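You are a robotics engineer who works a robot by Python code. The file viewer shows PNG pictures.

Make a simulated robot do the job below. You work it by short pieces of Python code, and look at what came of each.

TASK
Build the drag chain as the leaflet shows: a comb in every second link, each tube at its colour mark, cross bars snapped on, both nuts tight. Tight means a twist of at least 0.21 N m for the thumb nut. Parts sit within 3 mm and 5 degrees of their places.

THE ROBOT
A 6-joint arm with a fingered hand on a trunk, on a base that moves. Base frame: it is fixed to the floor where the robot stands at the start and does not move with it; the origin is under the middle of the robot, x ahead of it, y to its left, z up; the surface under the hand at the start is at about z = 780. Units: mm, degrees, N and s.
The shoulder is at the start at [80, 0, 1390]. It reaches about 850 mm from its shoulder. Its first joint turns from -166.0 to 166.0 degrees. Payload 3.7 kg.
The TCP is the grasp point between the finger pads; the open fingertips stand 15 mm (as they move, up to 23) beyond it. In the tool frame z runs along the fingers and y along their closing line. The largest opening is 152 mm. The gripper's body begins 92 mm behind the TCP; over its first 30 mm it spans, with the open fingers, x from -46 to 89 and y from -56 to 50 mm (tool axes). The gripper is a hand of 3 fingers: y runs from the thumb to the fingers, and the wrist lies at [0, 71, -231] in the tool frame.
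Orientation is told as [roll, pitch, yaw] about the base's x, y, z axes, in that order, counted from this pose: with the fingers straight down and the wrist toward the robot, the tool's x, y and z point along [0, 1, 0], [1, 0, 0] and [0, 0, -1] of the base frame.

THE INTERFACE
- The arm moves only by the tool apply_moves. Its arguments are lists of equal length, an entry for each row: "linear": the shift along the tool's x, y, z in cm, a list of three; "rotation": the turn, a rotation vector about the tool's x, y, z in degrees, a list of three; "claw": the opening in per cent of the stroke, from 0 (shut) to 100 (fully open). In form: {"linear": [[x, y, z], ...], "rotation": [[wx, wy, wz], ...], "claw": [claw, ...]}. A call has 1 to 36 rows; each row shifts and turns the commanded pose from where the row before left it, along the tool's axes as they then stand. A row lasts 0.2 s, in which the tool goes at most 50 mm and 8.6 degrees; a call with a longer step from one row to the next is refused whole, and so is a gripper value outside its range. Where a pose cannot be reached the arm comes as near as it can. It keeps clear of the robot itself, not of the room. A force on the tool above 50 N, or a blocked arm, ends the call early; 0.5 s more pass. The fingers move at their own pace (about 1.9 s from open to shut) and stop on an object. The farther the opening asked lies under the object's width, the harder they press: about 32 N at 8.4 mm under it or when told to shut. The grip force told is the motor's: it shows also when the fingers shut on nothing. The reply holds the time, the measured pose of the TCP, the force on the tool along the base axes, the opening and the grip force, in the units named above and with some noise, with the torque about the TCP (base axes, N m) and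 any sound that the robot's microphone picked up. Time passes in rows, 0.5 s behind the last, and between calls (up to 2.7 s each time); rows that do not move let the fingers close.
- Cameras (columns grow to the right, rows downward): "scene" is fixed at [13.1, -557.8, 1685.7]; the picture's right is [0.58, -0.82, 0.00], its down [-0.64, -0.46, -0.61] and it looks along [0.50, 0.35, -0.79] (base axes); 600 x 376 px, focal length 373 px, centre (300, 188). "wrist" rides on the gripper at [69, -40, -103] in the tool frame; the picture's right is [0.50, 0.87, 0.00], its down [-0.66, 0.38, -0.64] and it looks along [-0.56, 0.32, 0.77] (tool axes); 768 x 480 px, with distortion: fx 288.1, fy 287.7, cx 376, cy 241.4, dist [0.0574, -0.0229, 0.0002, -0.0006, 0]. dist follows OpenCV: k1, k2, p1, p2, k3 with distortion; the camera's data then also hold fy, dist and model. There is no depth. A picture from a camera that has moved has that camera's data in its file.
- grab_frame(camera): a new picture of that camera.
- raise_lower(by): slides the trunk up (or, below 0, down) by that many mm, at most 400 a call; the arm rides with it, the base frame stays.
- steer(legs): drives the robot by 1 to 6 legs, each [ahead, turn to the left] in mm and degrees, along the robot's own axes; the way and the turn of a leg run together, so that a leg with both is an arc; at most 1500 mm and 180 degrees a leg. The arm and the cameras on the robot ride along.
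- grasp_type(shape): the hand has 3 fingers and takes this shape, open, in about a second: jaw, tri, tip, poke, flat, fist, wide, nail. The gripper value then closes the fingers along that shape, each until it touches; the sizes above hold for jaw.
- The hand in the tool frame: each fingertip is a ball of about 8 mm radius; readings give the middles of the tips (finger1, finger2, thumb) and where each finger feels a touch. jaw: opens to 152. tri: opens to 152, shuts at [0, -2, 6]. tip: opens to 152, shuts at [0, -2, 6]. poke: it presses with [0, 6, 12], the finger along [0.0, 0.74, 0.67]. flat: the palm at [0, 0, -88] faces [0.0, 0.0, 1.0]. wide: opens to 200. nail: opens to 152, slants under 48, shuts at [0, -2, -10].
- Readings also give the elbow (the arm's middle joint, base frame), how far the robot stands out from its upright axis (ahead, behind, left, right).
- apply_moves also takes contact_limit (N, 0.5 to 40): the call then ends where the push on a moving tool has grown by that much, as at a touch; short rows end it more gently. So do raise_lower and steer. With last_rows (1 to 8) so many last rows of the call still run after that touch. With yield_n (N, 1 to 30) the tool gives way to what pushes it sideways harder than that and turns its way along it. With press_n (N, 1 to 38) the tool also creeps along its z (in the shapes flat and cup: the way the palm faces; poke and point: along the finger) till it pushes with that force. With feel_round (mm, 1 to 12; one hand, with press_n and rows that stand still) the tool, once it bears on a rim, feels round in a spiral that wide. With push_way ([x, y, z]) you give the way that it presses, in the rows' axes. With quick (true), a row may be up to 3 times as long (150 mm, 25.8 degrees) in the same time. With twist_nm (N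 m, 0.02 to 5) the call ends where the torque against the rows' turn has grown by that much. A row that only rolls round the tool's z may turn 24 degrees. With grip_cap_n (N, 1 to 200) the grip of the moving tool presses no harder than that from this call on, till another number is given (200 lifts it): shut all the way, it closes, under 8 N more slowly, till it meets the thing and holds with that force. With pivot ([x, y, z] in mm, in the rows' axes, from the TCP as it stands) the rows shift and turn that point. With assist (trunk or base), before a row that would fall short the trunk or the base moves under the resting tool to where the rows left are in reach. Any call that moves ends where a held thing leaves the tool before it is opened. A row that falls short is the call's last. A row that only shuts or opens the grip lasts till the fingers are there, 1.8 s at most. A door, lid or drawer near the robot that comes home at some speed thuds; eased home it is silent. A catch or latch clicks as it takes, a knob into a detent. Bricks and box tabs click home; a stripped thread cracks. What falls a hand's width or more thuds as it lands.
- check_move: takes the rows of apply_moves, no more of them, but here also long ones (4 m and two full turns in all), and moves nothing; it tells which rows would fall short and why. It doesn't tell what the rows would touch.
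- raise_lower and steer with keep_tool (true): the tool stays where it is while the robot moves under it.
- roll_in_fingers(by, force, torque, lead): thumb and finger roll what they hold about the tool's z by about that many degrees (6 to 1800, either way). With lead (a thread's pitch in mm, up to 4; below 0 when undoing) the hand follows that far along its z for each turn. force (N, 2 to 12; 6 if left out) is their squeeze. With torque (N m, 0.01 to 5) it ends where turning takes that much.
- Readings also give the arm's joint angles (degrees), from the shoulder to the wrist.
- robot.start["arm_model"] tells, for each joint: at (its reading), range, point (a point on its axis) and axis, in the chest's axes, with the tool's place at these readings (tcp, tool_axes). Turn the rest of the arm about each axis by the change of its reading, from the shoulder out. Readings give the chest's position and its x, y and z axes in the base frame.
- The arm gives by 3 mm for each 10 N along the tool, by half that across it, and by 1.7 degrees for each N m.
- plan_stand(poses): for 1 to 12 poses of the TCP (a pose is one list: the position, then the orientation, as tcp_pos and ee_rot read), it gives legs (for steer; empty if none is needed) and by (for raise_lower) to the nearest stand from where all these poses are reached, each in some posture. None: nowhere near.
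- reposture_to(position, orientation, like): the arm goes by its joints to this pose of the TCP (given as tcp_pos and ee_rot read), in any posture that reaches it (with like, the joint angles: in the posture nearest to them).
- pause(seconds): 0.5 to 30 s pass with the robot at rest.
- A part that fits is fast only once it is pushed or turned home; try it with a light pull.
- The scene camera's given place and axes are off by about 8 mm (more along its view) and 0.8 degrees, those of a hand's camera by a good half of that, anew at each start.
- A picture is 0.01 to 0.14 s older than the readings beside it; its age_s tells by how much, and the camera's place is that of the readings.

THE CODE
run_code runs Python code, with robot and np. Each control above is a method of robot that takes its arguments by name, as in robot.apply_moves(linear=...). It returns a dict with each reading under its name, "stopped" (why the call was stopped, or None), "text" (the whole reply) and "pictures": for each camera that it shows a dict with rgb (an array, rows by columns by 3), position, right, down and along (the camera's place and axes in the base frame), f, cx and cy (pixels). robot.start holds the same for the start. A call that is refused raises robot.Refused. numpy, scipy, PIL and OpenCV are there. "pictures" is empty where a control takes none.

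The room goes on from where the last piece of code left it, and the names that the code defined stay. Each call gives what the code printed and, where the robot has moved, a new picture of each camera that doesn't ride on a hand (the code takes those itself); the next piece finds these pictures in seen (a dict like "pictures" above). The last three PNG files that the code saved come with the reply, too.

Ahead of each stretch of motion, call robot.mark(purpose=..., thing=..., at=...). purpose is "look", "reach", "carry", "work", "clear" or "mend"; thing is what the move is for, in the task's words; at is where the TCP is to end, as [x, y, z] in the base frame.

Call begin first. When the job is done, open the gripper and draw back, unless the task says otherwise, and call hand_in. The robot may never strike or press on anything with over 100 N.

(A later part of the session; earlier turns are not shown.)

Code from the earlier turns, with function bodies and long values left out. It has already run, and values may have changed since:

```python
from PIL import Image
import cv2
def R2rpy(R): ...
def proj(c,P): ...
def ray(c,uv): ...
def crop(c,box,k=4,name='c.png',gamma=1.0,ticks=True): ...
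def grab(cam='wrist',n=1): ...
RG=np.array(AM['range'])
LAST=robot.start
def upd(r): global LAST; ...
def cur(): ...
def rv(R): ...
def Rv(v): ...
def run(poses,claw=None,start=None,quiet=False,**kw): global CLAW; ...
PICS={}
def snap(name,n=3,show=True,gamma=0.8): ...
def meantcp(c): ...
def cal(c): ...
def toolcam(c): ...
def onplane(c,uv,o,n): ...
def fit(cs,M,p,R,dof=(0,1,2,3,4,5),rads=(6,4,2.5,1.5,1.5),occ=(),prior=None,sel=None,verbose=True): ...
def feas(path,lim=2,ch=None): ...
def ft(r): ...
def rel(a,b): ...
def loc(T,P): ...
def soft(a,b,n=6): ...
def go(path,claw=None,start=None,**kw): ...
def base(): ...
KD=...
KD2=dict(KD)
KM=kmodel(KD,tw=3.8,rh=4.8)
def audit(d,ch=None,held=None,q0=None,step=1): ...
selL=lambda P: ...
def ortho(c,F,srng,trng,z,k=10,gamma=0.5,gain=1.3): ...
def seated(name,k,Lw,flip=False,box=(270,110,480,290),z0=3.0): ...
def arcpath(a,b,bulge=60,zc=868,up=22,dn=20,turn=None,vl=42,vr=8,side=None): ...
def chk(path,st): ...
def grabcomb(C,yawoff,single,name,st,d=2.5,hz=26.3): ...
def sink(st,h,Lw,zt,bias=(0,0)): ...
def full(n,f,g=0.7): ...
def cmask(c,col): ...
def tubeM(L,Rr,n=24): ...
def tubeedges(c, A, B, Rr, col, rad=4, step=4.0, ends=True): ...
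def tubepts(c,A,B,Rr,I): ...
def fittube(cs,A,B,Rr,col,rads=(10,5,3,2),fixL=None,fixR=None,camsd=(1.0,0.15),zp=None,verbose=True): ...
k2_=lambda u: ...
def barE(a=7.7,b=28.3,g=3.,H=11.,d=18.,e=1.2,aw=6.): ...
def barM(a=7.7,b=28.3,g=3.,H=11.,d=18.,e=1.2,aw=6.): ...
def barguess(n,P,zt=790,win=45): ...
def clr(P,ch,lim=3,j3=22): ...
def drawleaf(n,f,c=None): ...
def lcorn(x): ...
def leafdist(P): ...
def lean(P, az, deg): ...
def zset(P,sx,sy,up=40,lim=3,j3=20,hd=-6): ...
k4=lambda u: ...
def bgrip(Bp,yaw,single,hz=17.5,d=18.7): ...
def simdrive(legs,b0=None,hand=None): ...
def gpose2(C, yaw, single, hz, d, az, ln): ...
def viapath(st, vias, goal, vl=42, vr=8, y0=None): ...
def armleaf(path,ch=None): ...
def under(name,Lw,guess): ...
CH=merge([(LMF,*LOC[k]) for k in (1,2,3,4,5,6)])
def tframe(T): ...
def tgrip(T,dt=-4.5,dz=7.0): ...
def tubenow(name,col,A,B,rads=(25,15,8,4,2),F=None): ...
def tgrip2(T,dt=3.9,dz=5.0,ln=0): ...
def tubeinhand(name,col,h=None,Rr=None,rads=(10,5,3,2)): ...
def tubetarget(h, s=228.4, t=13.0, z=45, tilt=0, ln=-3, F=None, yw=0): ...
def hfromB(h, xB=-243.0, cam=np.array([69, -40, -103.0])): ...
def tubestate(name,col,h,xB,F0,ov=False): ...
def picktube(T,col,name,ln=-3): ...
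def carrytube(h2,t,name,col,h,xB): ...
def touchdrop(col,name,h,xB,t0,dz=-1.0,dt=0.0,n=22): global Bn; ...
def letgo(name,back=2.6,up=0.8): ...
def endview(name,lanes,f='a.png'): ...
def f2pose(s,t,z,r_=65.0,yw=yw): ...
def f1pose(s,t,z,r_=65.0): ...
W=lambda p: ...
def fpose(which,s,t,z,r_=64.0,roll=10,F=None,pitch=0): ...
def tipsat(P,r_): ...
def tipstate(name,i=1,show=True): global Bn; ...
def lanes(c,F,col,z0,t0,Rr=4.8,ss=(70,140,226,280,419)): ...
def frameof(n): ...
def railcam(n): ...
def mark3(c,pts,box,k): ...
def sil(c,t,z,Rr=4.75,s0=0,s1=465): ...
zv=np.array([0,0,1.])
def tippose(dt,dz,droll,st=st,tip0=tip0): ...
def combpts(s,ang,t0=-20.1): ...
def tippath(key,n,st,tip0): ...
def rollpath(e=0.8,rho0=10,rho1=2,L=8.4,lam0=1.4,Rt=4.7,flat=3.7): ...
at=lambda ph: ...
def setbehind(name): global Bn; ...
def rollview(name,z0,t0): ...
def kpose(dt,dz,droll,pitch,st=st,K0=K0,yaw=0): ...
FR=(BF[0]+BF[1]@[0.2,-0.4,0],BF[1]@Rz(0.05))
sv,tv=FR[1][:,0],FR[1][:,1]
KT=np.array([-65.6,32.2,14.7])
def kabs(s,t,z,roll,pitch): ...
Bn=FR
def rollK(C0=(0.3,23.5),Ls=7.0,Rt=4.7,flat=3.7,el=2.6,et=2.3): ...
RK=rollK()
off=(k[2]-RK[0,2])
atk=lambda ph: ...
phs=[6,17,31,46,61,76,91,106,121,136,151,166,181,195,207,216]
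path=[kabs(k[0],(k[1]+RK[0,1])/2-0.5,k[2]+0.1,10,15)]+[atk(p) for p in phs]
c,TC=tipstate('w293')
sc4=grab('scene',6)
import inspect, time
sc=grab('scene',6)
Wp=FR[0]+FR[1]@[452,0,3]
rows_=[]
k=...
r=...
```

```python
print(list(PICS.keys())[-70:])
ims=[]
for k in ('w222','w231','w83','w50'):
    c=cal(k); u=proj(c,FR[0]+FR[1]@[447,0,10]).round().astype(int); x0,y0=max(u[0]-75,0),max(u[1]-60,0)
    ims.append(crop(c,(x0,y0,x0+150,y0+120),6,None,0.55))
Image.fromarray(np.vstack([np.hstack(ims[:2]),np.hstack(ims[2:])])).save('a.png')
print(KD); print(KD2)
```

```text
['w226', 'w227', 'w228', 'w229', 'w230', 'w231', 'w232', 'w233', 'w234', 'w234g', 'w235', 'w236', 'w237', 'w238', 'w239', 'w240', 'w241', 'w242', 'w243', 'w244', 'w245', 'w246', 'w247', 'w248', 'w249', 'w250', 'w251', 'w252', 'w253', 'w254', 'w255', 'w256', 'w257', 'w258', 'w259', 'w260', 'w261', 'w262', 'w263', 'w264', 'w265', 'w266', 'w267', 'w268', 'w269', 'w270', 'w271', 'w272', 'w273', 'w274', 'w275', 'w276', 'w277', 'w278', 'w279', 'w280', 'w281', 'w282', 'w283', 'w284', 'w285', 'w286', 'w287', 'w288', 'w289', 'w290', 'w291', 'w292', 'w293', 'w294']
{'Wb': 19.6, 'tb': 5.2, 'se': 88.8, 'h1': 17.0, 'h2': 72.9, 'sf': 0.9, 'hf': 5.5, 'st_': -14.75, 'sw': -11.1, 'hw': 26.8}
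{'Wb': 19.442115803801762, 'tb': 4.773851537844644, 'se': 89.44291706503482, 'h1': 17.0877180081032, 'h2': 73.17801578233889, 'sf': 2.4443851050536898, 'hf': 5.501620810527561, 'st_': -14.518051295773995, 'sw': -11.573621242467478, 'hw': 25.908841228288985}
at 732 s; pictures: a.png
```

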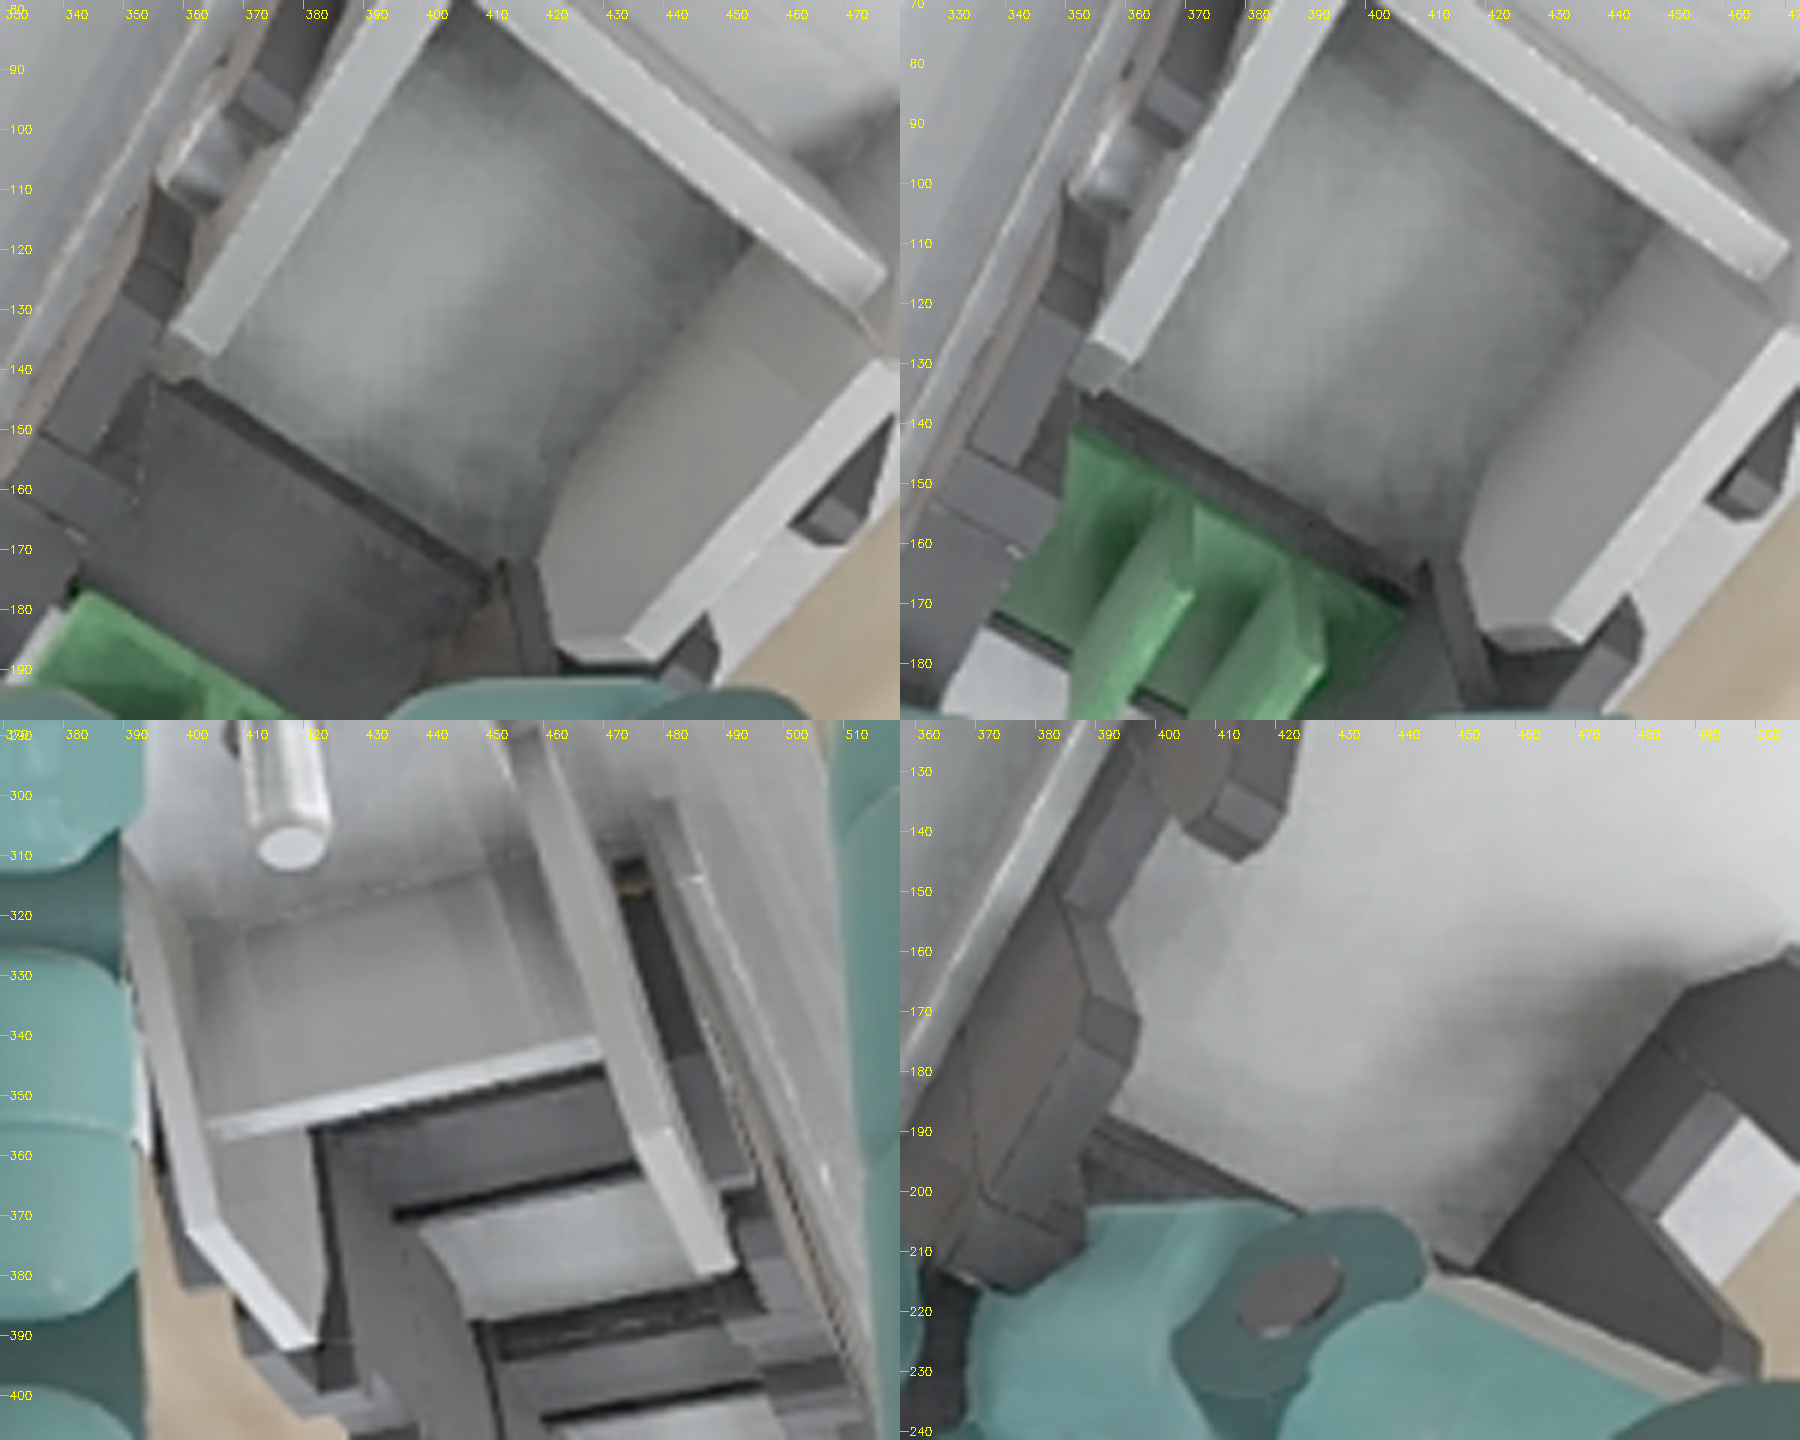

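```python
print([(k,round(np.hypot(*c['fingertips'][0][:2]))) for k,c in PICS.items() if 'fingertips' in c and np.hypot(*c['fingertips'][0][:2])>55])
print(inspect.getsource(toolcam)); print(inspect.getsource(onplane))
c=toolcam('w294') if True else None
for nm,az,uvs in (('left',None,[(349/2,333/2),(137/2,477/2)]),('right',None,[(1158/2,321/2),(1309/2,482/2)])):
    for az in (30,270):
        u=np.array([np.cos(np.radians(az)),np.sin(np.radians(az)),0]); n=np.cross([0,0,1],u); n=n*np.sign(n@c['position'])
        out=[]
        for uv,w in zip(uvs,(7.5,10)):
            d=ray(c,np.array(uv)-0.25) if 'ray' in globals() else None
            d=np.array(d).reshape(-1)[-3:]
            k=(w-n@c['position'])/(n@d); P_=c['position']+k*d; out.append((round(P_@u,1),round(P_[2],1)))
        print(nm,az,out)
```

```text
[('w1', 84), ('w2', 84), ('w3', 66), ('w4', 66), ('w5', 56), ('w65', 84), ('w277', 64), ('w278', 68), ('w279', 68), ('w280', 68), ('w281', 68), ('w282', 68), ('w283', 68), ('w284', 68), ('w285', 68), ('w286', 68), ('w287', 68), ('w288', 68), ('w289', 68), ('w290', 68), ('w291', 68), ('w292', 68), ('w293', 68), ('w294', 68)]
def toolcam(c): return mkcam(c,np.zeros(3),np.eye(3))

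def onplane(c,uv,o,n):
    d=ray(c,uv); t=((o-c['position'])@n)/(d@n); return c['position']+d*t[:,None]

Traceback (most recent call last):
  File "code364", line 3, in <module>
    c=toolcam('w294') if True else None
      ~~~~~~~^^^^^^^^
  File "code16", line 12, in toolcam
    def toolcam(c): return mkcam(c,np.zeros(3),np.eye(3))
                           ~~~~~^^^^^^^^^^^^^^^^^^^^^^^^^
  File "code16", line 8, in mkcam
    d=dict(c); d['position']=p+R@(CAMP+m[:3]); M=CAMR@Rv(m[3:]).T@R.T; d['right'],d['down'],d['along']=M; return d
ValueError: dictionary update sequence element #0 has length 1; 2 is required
at 732 s; pictures: none, as the robot has not moved
```

```python
ims=[]
for k in ('w65','w294'):
    c=toolcam(PICS[k]); print(k,PICS[k]['fingertips'])
    im=mark3(c,[(PICS[k]['fingertips'],(255,0,0))],(0,80,768,480),2); ims.append(im)
Image.fromarray(np.vstack(ims)).save('a.png')
```

```text
w65 [[73.2, 41.9, 6.5], [-72.7, 41.8, 6.3], [0.2, -84.3, 5.8]]
w294 [[58.6, 34.1, 6.8], [-59.9, 34.3, 5.6], [0.6, -69.5, 5.4]]
at 732 s; pictures: a.png
```

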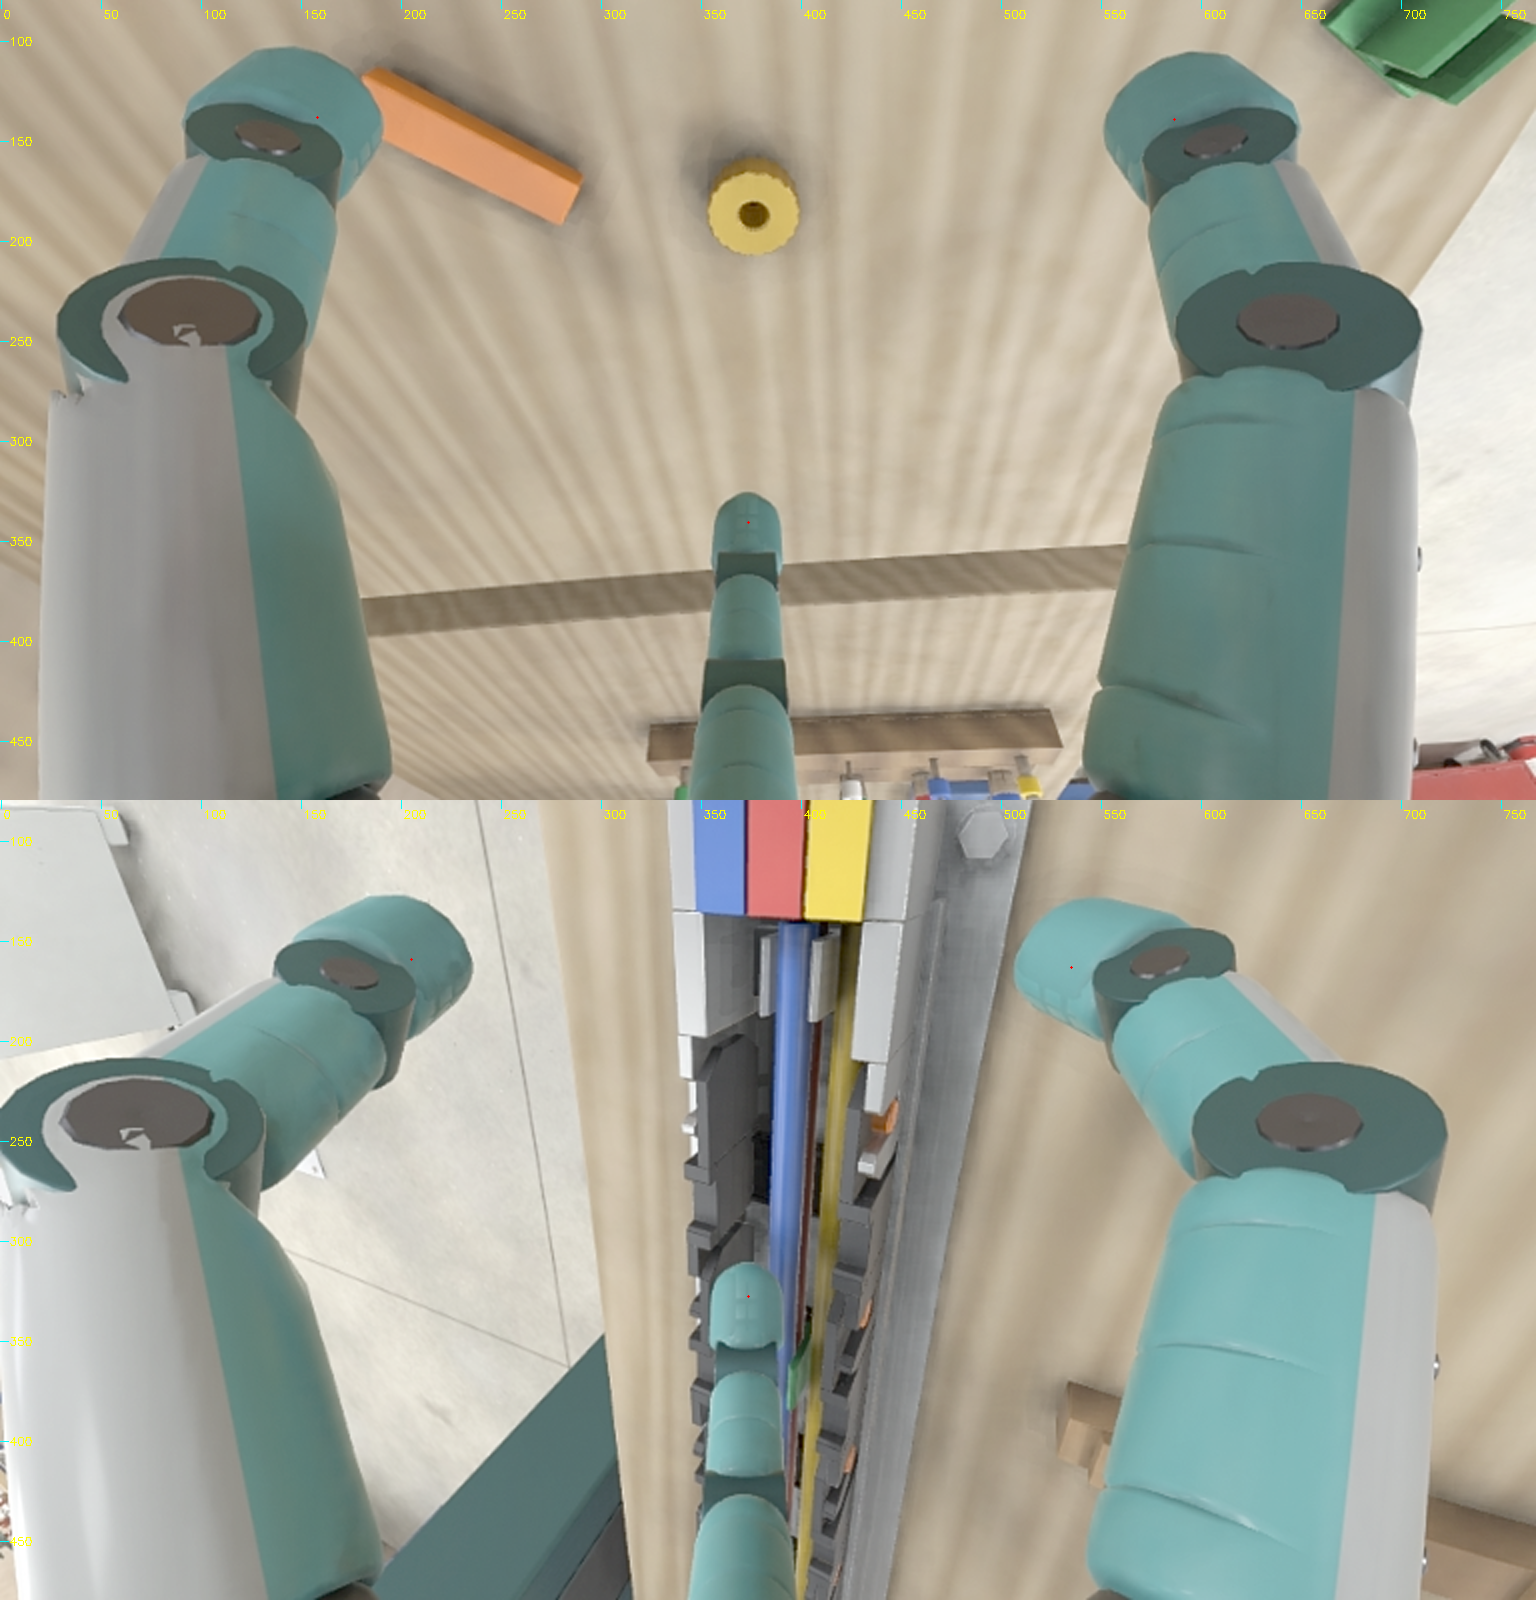

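```python
D_={'w65':{'L':[(268/2,80+137/2),(188/2,80+313/2)],'R':[(1216/2,80+140/2),(1288/2,80+321/2)]},
    'w294':{'L':[(349/2,80+(972-800)/2),(137/2,80+(1115-800)/2)],'R':[(1159/2,80+(960-800)/2),(1309/2,80+(1122-800)/2)]}}
ims=[]
for k in D_:
    c=toolcam(PICS[k]); row=[]
    for side,uvs in D_[k].items():
        tips=np.array(PICS[k]['fingertips']); pu=proj(c,tips); i=[0,2][int(np.argmin(np.abs(pu[[0,2],0]-uvs[0][0])))]
        az=30 if i==0 else 270
        u=np.array([np.cos(np.radians(az)),np.sin(np.radians(az)),0]); n=np.cross([0,0,1],u); n=n*np.sign(n@c['position'])
        out=[]
        for uv,w in zip(uvs,(6.8,8)):
            P_=onplane(c,np.array([uv])-0.25,n*w,n)[0]; out.append((round(P_@u,1),round(P_[2],1)))
        print(k,side,'finger',i,'tip',round(tips[i]@u,1),tips[i][2],out)
        rr,zz=np.meshgrid(np.arange(50,105,0.125),np.arange(-45,25,0.125))
        P_=rr[...,None]*u+zz[...,None]*np.array([0,0,1.])+n*5.0
        q=proj(c,P_.reshape(-1,3)).reshape(*rr.shape,2).astype(np.float32)
        im=cv2.remap(c['rgb'],q[...,0],q[...,1],cv2.INTER_CUBIC)
        for r_ in range(50,105,10): cv2.line(im,((r_-50)*8,0),((r_-50)*8,559),(255,255,0),1)
        for z_ in range(-40,25,10): cv2.line(im,(0,(z_+45)*8),(439,(z_+45)*8),(255,255,0),1)
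        row.append(im)
    ims.append(np.hstack(row))
Image.fromarray(np.hstack(ims)).save('a.png')
```

```text
w65 L finger 2 tip 84.3 5.8 [(np.float64(81.1), np.float64(-13.3)), (np.float64(69.5), np.float64(-46.7))]
w65 R finger 0 tip 84.3 6.5 [(np.float64(80.9), np.float64(-12.4)), (np.float64(68.9), np.float64(-46.9))]
w294 L finger 2 tip 69.5 5.4 [(np.float64(71.0), np.float64(-13.3)), (np.float64(72.4), np.float64(-48.8))]
w294 R finger 0 tip 67.8 6.8 [(np.float64(74.1), np.float64(-11.4)), (np.float64(70.1), np.float64(-47.8))]
at 732 s; pictures: a.png
```

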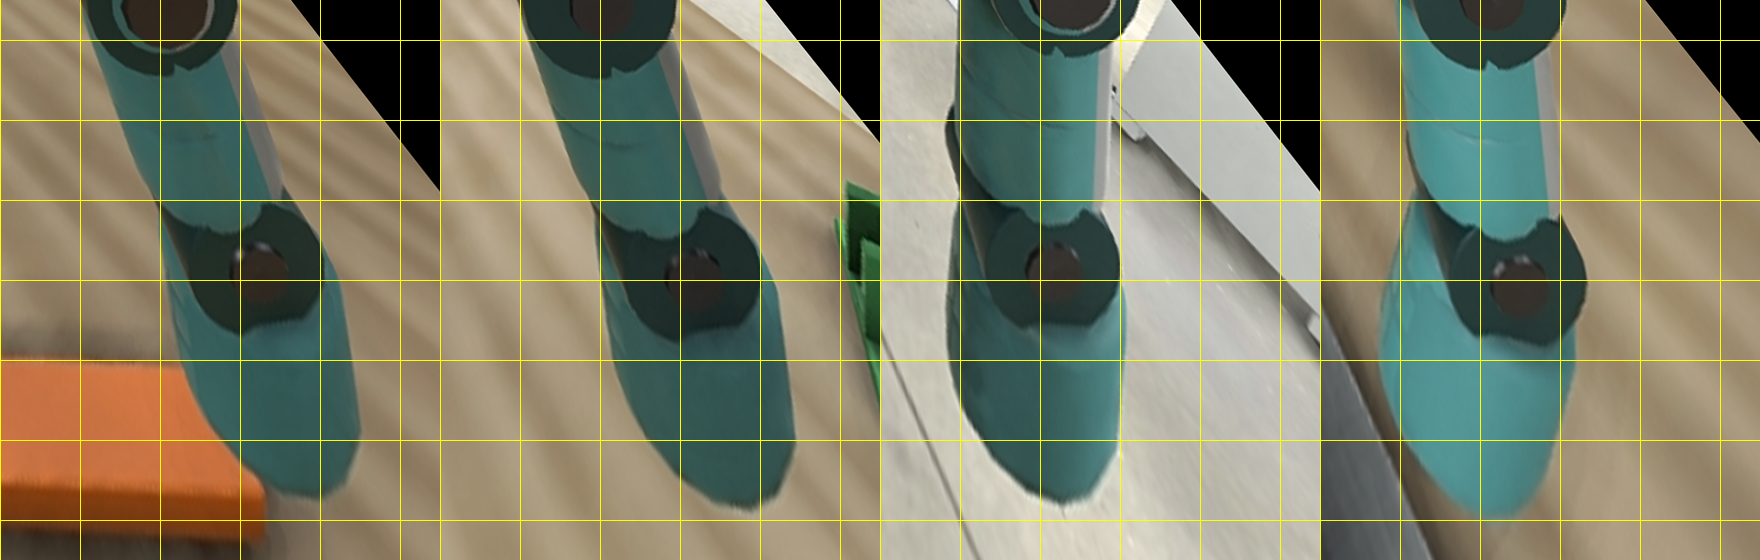

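```python
r2=81.3
TF=np.array([0,-r2,5.9]); TN2=np.array([-0.866*r2,0.5*r2,6.2]); T3=np.array([0.866*r2,0.5*r2,6.4])
def twopose(F,Mf,tn,zn,tf=None,tn_=None):
    a=TF if tf is None else tf; b=TN2 if tn_ is None else tn_
    L=np.linalg.norm(b-a); Mf=np.array(Mf,float); d=np.array([0,tn-Mf[1],zn-Mf[2]]); d[0]=np.sqrt(L*L-d@d); e1=F[1]@d/L
    e3=-F[1][:,2]; e3=e3-e1*(e3@e1); e3/=np.linalg.norm(e3)
    u1=(b-a)/L; u3=np.array([0,0,1.])-u1*u1[2]; u3/=np.linalg.norm(u3)
    R=np.c_[e1,np.cross(e3,e1),e3]@np.c_[u1,np.cross(u3,u1),u3].T
    return F[0]+F[1]@Mf-R@a,R
G=twopose(FR,[230.5,11.9,49],-12.0,46.5); print(G[0].round(1),R2rpy(G[1]).round(1),[loc(FR,G[0]+G[1]@p)[0].round(1) for p in (TF,TN2,T3)])
st=cur(); up=(st[0]+[2,-40,18],st[1]@Rv(rv(st[1].T@G[1])*0.2)); mid=(G[0]+[2,70,22],st[1]@Rv(rv(st[1].T@G[1])*0.85))
path=viapath(st,[up,mid],G,vl=38)
print(len(path),chk(path,st)); Q=audit(path)
cl=np.linspace(80,96.5,len(path))
for p_,c_ in zip(path,cl):
    r_=8+0.76*c_; print([loc(FR,p_[0]+p_[1]@np.array(v))[0].round().astype(int).tolist() for v in ([0,-r_,6],[-.866*r_,.5*r_,6],[.866*r_,.5*r_,6])])
low=twopose(FR,[230.5,11.9,27],-12.0,24.5); print(feas([G,low]).round(1))
```

```text
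[472.6 -25.3 836.1] [  0.4   0.8 -75.9] [array([230.5,  11.9,  49. ]), array([369.2, -12. ,  46.5]), array([320.6, 120.1,  47.4])]
10 every row is in reach
q min [-66. -10.  56.  30. -88.  96.] max [-60.  34. 125.  66. -80. 137.] jump 20.3 leaf 181.0 wall 421.0 low [831, 845, 852, 853, 849, 843, 834, 823, 819, 818]
[[0, -42, 99], [103, -3, 54], [7, 67, 52]]
[[27, -35, 107], [138, -4, 70], [48, 78, 66]]
[[56, -26, 108], [175, -5, 79], [92, 87, 74]]
[[87, -18, 103], [211, -6, 81], [136, 96, 77]]
[[119, -10, 94], [247, -7, 78], [179, 102, 75]]
[[151, -2, 83], [282, -9, 72], [221, 108, 69]]
[[183, 4, 70], [316, -9, 63], [261, 112, 62]]
[[216, 10, 56], [351, -10, 52], [301, 116, 53]]
[[228, 12, 51], [364, -11, 48], [315, 119, 49]]
[[230, 12, 49], [369, -12, 47], [321, 120, 48]]
[[-59.9 -10.1   0.  124.9  30.1 -86.4 135.1]
 [-59.9 -11.1   0.  120.8  30.4 -82.  132.6]]
at 732 s; pictures: scene
```

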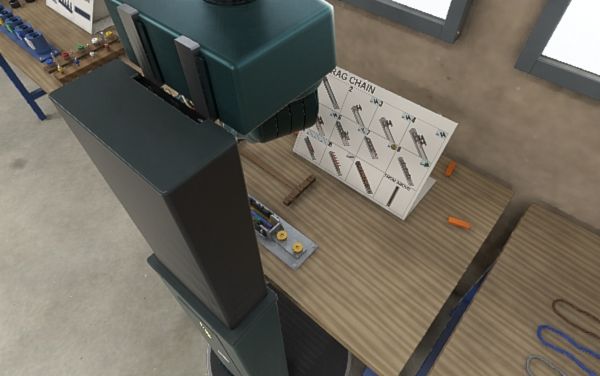

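```python
def bridge(P,th,psi,yaw=0,F=None,piv=(-14,0,20.7),pv2=(5,-0.7,20.7)):
    F=F or FR; s_,t_,z_=F[1].T; p,R=P
    if yaw:
        c_=p+R@((TF+TN2)/2); Q=Rv(z_*yaw); p=c_+Q@(p-c_); R=Q@R
    o=F[0]+F[1]@piv; Q=Rv(-t_*th); p=o+Q@(p-o); R=Q@R
    o=F[0]+F[1]@pv2; Q=Rv(z_*psi); p=o+Q@(p-o); R=Q@R
    return p,R
hi=bridge(low,4.6,-1.85,2); print([loc(FR,hi[0]+hi[1]@p)[0].round(1) for p in (TF,TN2,T3)],feas([low,hi]).round(1),np.array(RG).round())
G=twopose(FR,[230.5,11.9,54],-12.0,51.5)
up=(st[0]+[2,-40,18],st[1]@Rv(rv(st[1].T@G[1])*0.2)); mid=(G[0]+[2,60,22],st[1]@Rv(rv(st[1].T@G[1])*0.87))
path=viapath(st,[up,mid],G,vl=34)
robot.mark(purpose='mend',thing='blue tube',at=G[0].round().tolist())
cl=np.minimum(np.linspace(84,110,len(path)),96.5)
r=go(path+[path[-1]],list(cl)+[96.5],grip_cap_n=30); ft(r)
snap('w295')
```

```text
[array([229. ,   2.2,  46.6]), array([367.6, -21.3,  55.3]), array([318.7, 110.7,  51.9])] [[-59.9 -11.1   0.  120.8  30.4 -82.  132.6]
 [-64.2  -7.2   0.  124.1  26.3 -90.5 140.6]] [[-164.  164.]
 [ -66.  124.]
 [   0.    0.]
 [   2.  147.]
 [-164.  164.]
 [-115.   55.]
 [-172.  172.]]
time_s: 734.1 | tcp_pos: [469.9, -24.4, 841.7] | ee_rot: [0.4, 1.2, -76.2] | force: [0.8, 0.9, 0.3] | ft_torque: [-0.01, -0.02, 0.04] | opening: 147.4 | grasp_force: 0.1 | joint angles: [-60.5, -10.1, 0.0, 126.4, 29.9, -87.1, 136.5] {"joints allow a turn about the tool's z of": [30.0, -40.0], 'stops so far': 1}
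   err [-2.7  0.9  0.6] [ 0.4   0.15 -0.28]
  tips [[71.2, 40.8, 5.1], [-71.0, 40.2, 5.8], [-0.2, -82.2, 6.0]] touch None grip 0.1 open 147.4
at 734 s; pictures: scene, w295.png
```

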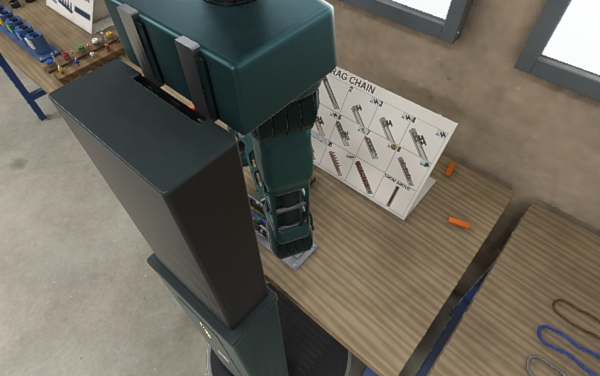

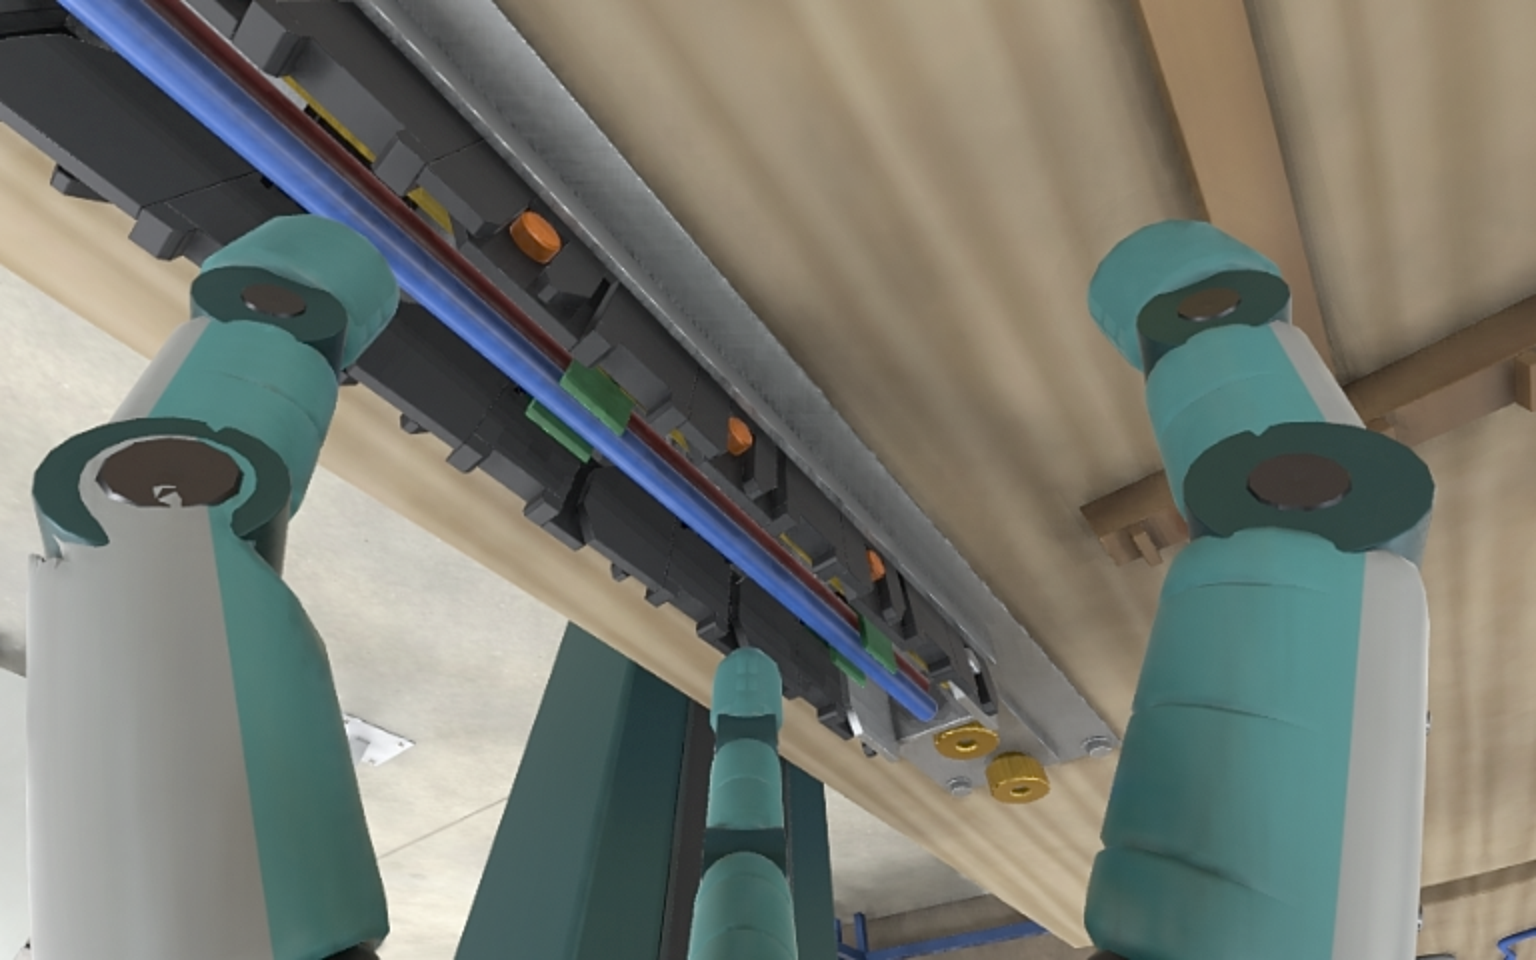

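```python
TIPS=[]
def still(n=6):
    out=[]
    for i in range(n):
        r=robot.grab_frame(camera='wrist')
        if 'fingertips' in r: out.append(r)
    return out
o=still(2); print(len(o), o[0].keys() if o else robot.grab_frame(camera='wrist').keys())
c=cal('w295'); TC=meantcp(PICS['w295'])
F4=fit(c,CH,FR[0],FR[1],dof=(0,1,2,5),rads=(6,4,2.5,1.5,1.5)); F6=fit(c,CH,*F4,rads=(2.5,1.5,1.5))
TF=np.array([0,-81.9,5.9]); TN2=np.array([-70.8,40.7,5.9]); T3=np.array([70.9,40.9,5.9])
for F_x in (FR,F4,F6): print(rel(FR,F_x)[0].round(1),rv(rel(FR,F_x)[1]).round(2),[loc(F_x,TC[0]+TC[1]@p)[0].round(1) for p in (TF,TN2)])
lanes(c,F6,'blu',20.7,0); 
```

```text
0 dict_keys(['stopped', 'text', 'taken', 'pictures'])
fit n [1766] of [2109] rms 0.31 p [465.69 284.42 781.8 ] rpy [  0.     0.   -96.29] sd [0.06 0.18 0.1  0.03]
fit n [1753] of [2116] rms 0.3 p [465.39 284.52 781.93] rpy [ -0.45   0.02 -96.27] sd [0.06 0.25 0.37 0.13 0.06 0.04]
[0. 0. 0.] [0. 0. 0.] [array([228.7,   9.7,  54.1]), array([368.1, -15.1,  51.1])]
[-0.4 -0.  -0.5] [ 0.    0.   -0.14] [array([229.1,  10.3,  54.6]), array([368.5, -14.2,  51.6])]
[-0.4 -0.3 -0.4] [-0.45  0.02 -0.12] [array([229.1,  10.1,  54.7]), array([368.5, -14.5,  51.5])]
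blu free [(70, np.float64(3.8), np.float64(23.9)), (226, np.float64(2.6), np.float64(23.8)), (419, np.float64(1.2), np.float64(23.8))] t at z0 [1.7, 1.2, 0.5, 0.1, -0.9]
at 734 s; pictures: none, as the robot has not moved
```

```python
def two(name,show=False):
    global Bn,TCn
    snap(name,show=show); c=cal(name); TCn=meantcp(PICS[name]); Bn=fit(c,CH,FR[0]+[-.6,.5,-.5],FR[1],dof=(0,1,2,5),rads=(5,3,2,1.5,1.5),verbose=False)
    print('frame',rel(FR,Bn)[0].round(1),rv(rel(FR,Bn)[1]).round(2),'F,N',[loc(Bn,TCn[0]+TCn[1]@p)[0].round(1).tolist() for p in (TF,TN2)])
    print(' ',LAST['fingertips'],'touch',None if not LAST.get('touch') else [None if p is None else loc(Bn,TCn[0]+TCn[1]@np.array(p))[0].round(1).tolist() for p in LAST['touch']])
    return c
def wr(r):
    f=np.array(r.get('mean force',r['force'])); m=np.array(r['ft_torque']); p=loc(FR,np.array(r['tcp_pos']))[0]
    fl=FR[1].T@f; ml=FR[1].T@m; print('  force s,t,z',fl.round(2),'torque',ml.round(3),'about divider z',(ml[2]+(p[0]*fl[1]-p[1]*fl[0])/1000).round(3),'stop',r['stopped'])
G1=twopose(F4,[230.5,11.7,40],-12.4,37.5)
a=(TC[0]+(G1[0]-TC[0])*np.array([1,1,0.35]),G1[1])
r=run(soft(TC,a,2)+soft(a,G1,3)+[G1,G1],96.5,start=TC,contact_limit=4); wr(r)
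c=two('w296',True)
```

```text
time_s: 736.0 | tcp_pos: [471.8, -25.2, 827.1] | ee_rot: [0.5, 0.5, -76.2] | force: [1.4, 0.7, 1.6] | ft_torque: [-0.09, 0.06, 0.0] | opening: 146.7 | grasp_force: 0.0 | joint angles: [-60.6, -10.7, 0.0, 124.0, 29.5, -84.8, 135.1] {'mean force': [1.05, 0.78, 1.51], 'touch': [None, [-76.3, 40.6, 13.6], None], "joints allow a turn about the tool's z of": [30.0, -50.0], 'stops so far': 1}
   err [0.1 0.4 0.7] [-0.37 -0.08 -0.12]
  force s,t,z [-0.89  0.96  1.51] torque [-0.05  -0.096  0.   ] about divider z 0.329 stop None
frame [-0.7 -1.5 -0.6] [0.   0.   0.11] F,N [[230.4, 12.4, 40.1], [369.7, -12.6, 38.4]]
  [[71.2, 40.8, 5.1], [-69.4, 40.1, 5.6], [-0.2, -82.2, 6.0]] touch [None, [371.4, -17.8, 30.7], None]
at 736 s; pictures: scene, w296.png
```

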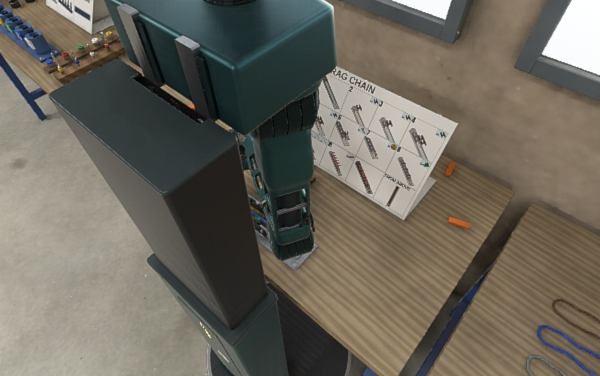

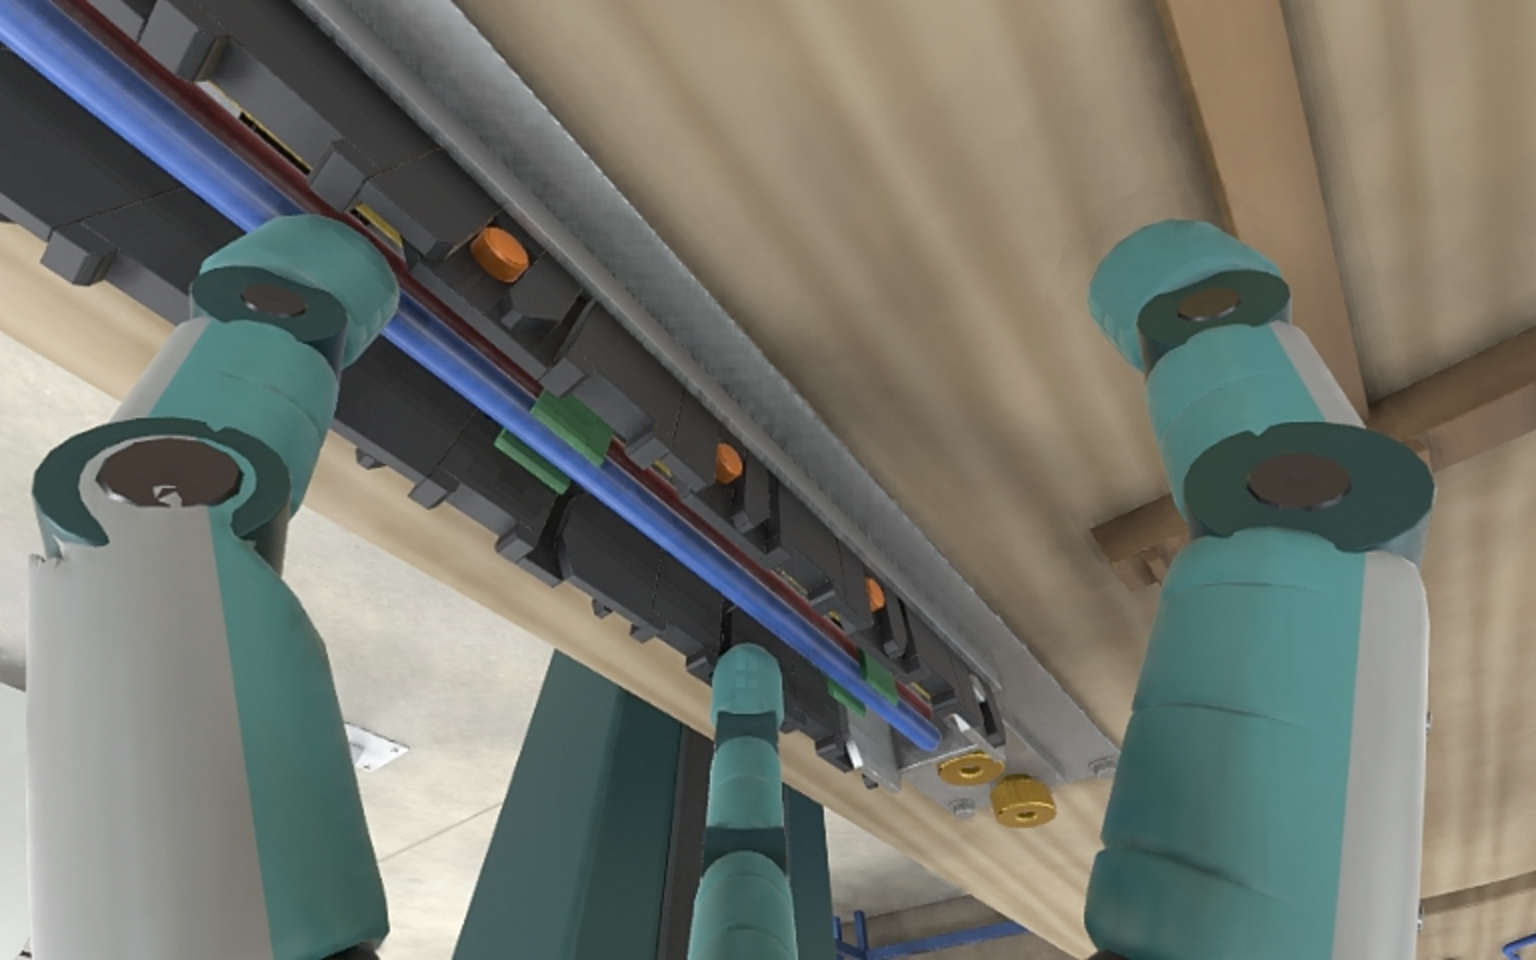

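```python
P0_=TCn; Fw=P0_[0]+P0_[1]@TF; Qz=Rv(zv*0.7)
P1_=(Fw+Qz@(P0_[0]-Fw)-sv*1.5-zv*0.5,Qz@P0_[1]); P2_=(P1_[0]-zv*11.5-tv*0.3,Rv(tv*0.3)@P1_[1])
r=run([P1_]+soft(P1_,P2_,5)+[P2_]*3,96.5,start=P0_,contact_limit=4); wr(r)
c=two('w297',True)
```

```text
time_s: 738.0 | tcp_pos: [473.8, -24.3, 814.9] | ee_rot: [0.5, 0.9, -75.2] | force: [1.7, -0.2, -0.2] | ft_torque: [-0.06, 0.05, -0.04] | opening: 146.4 | grasp_force: 0.0 | joint angles: [-59.7, -10.8, 0.0, 121.4, 30.8, -82.9, 132.2] {'stopped': "stopped in row 7: the force on the tool changed by as much as was asked; the commanded pose now lies on the row's line, as far along as the tool got", 'touch': [None, [-74.3, 43.2, 6.0], [-1.8, -85.5, 11.1]], "joints allow a turn about the tool's z of": [30.0, -50.0], 'stops so far': 1, 'stopped in row 7': "the force on the tool changed by as much as was asked; the commanded pose now lies on the row's line, as far along as the tool got"}
   err [ 1.1 -1.  -0.1] [0.06 0.1  0.3 ]
  force s,t,z [ 0.02  1.71 -0.2 ] torque [-0.043 -0.065 -0.04 ] about divider z 0.483 stop stopped in row 7: the force on the tool changed by as much as was asked; the commanded pose now lies on the row's line, as far along as the tool got
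frame [-0.2 -1.8 -1.1] [0.   0.   0.19] F,N [[229.4, 13.4, 29.1], [369.0, -9.6, 26.4]]
  [[71.2, 40.8, 5.1], [-71.6, 42.0, 4.2], [0.5, -80.7, 6.1]] touch [None, [372.6, -11.9, 26.3], [226.5, 10.4, 24.0]]
at 738 s; pictures: scene, w297.png
```

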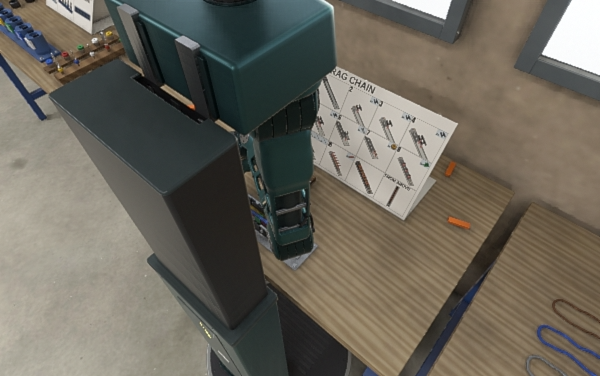

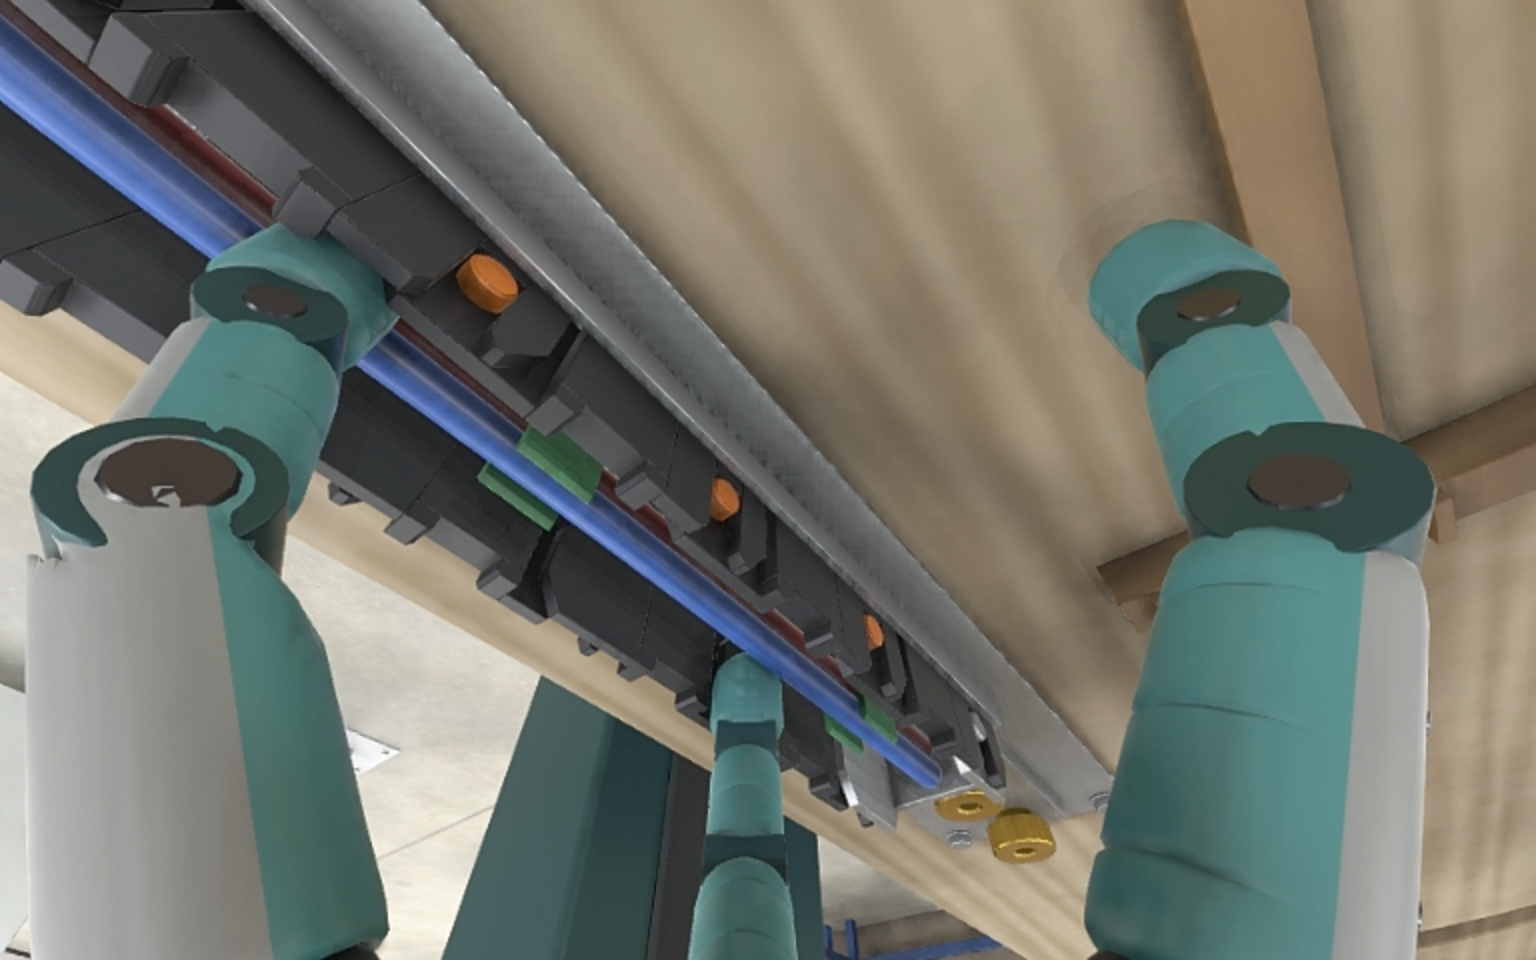

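```python
r=upd(robot.pause(seconds=1.0)); print(r['text']); wr(r)
c=cal('w297'); print([loc(Bn,TCn[0]+TCn[1]@np.array(p))[0].round(1) for p in r['fingertips']],[None if p is None else loc(Bn,TCn[0]+TCn[1]@np.array(p))[0].round(1).tolist() for p in r.get('touch',[])])
lanes(c,Bn,'blu',21,0)
a_=crop(c,(330,295,430,375),9,None,0.55); b_=crop(c,(110,85,210,165),9,None,0.55)
Image.fromarray(np.hstack([b_,a_])).save('a.png')
```

```text
time_s: 739.0
tcp_pos: [473.6, -24.4, 815.1]
ee_rot: [0.6, 1.0, -75.6]
force: [0.8, -0.1, 1.4]
mean force: [0.48, -0.18, 0.24]
ft_torque: [-0.07, 0.05, -0.12]
opening: 146.7
grasp_force: 0.0
shape: tip
fingertips: [[71.2, 40.8, 5.1], [-70.9, 41.1, 5.7], [-0.7, -82.3, 6.6]]
touch: [-, [-64.2, 43.6, 9.3], [-4.2, -87.9, 13.1]]
joint angles: [-59.7, -10.9, 0.0, 121.5, 30.7, -82.9, 132.4]
elbow: [334.7, -301.8, 986.0]
trunk travel left (down, up): [-689.0, 151.0]
robot x, y, heading: [275.8, -267.6, -6.5]
stands out: [268.0, 268.0, 356.0, 304.0]
chest position: [274.5, -271.2, 1329.9]
chest axes: [[0.9938, -0.111, 0.0], [0.111, 0.9938, 0.0001], [0.0, -0.0001, 1.0]]
stops so far: 1
  force s,t,z [0.13 0.5  0.24] torque [-0.042 -0.075 -0.12 ] about divider z 0.027 stop None
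[array([319. , 123.3,  28.6]), array([369.5,  -9.5,  26.6]), array([229.2,  12.6,  28.4])] [None, [369.4, -2.3, 23.1], [225.1, 7.3, 22.0]]
blu free [(70, np.float64(3.8), np.float64(23.5)), (226, np.float64(1.4), np.float64(21.7)), (419, np.float64(-1.7), np.float64(19.5))] t at z0 [1.7, 1.3, 0.7, 0.4, -0.4]
at 739 s; pictures: scene, a.png
```

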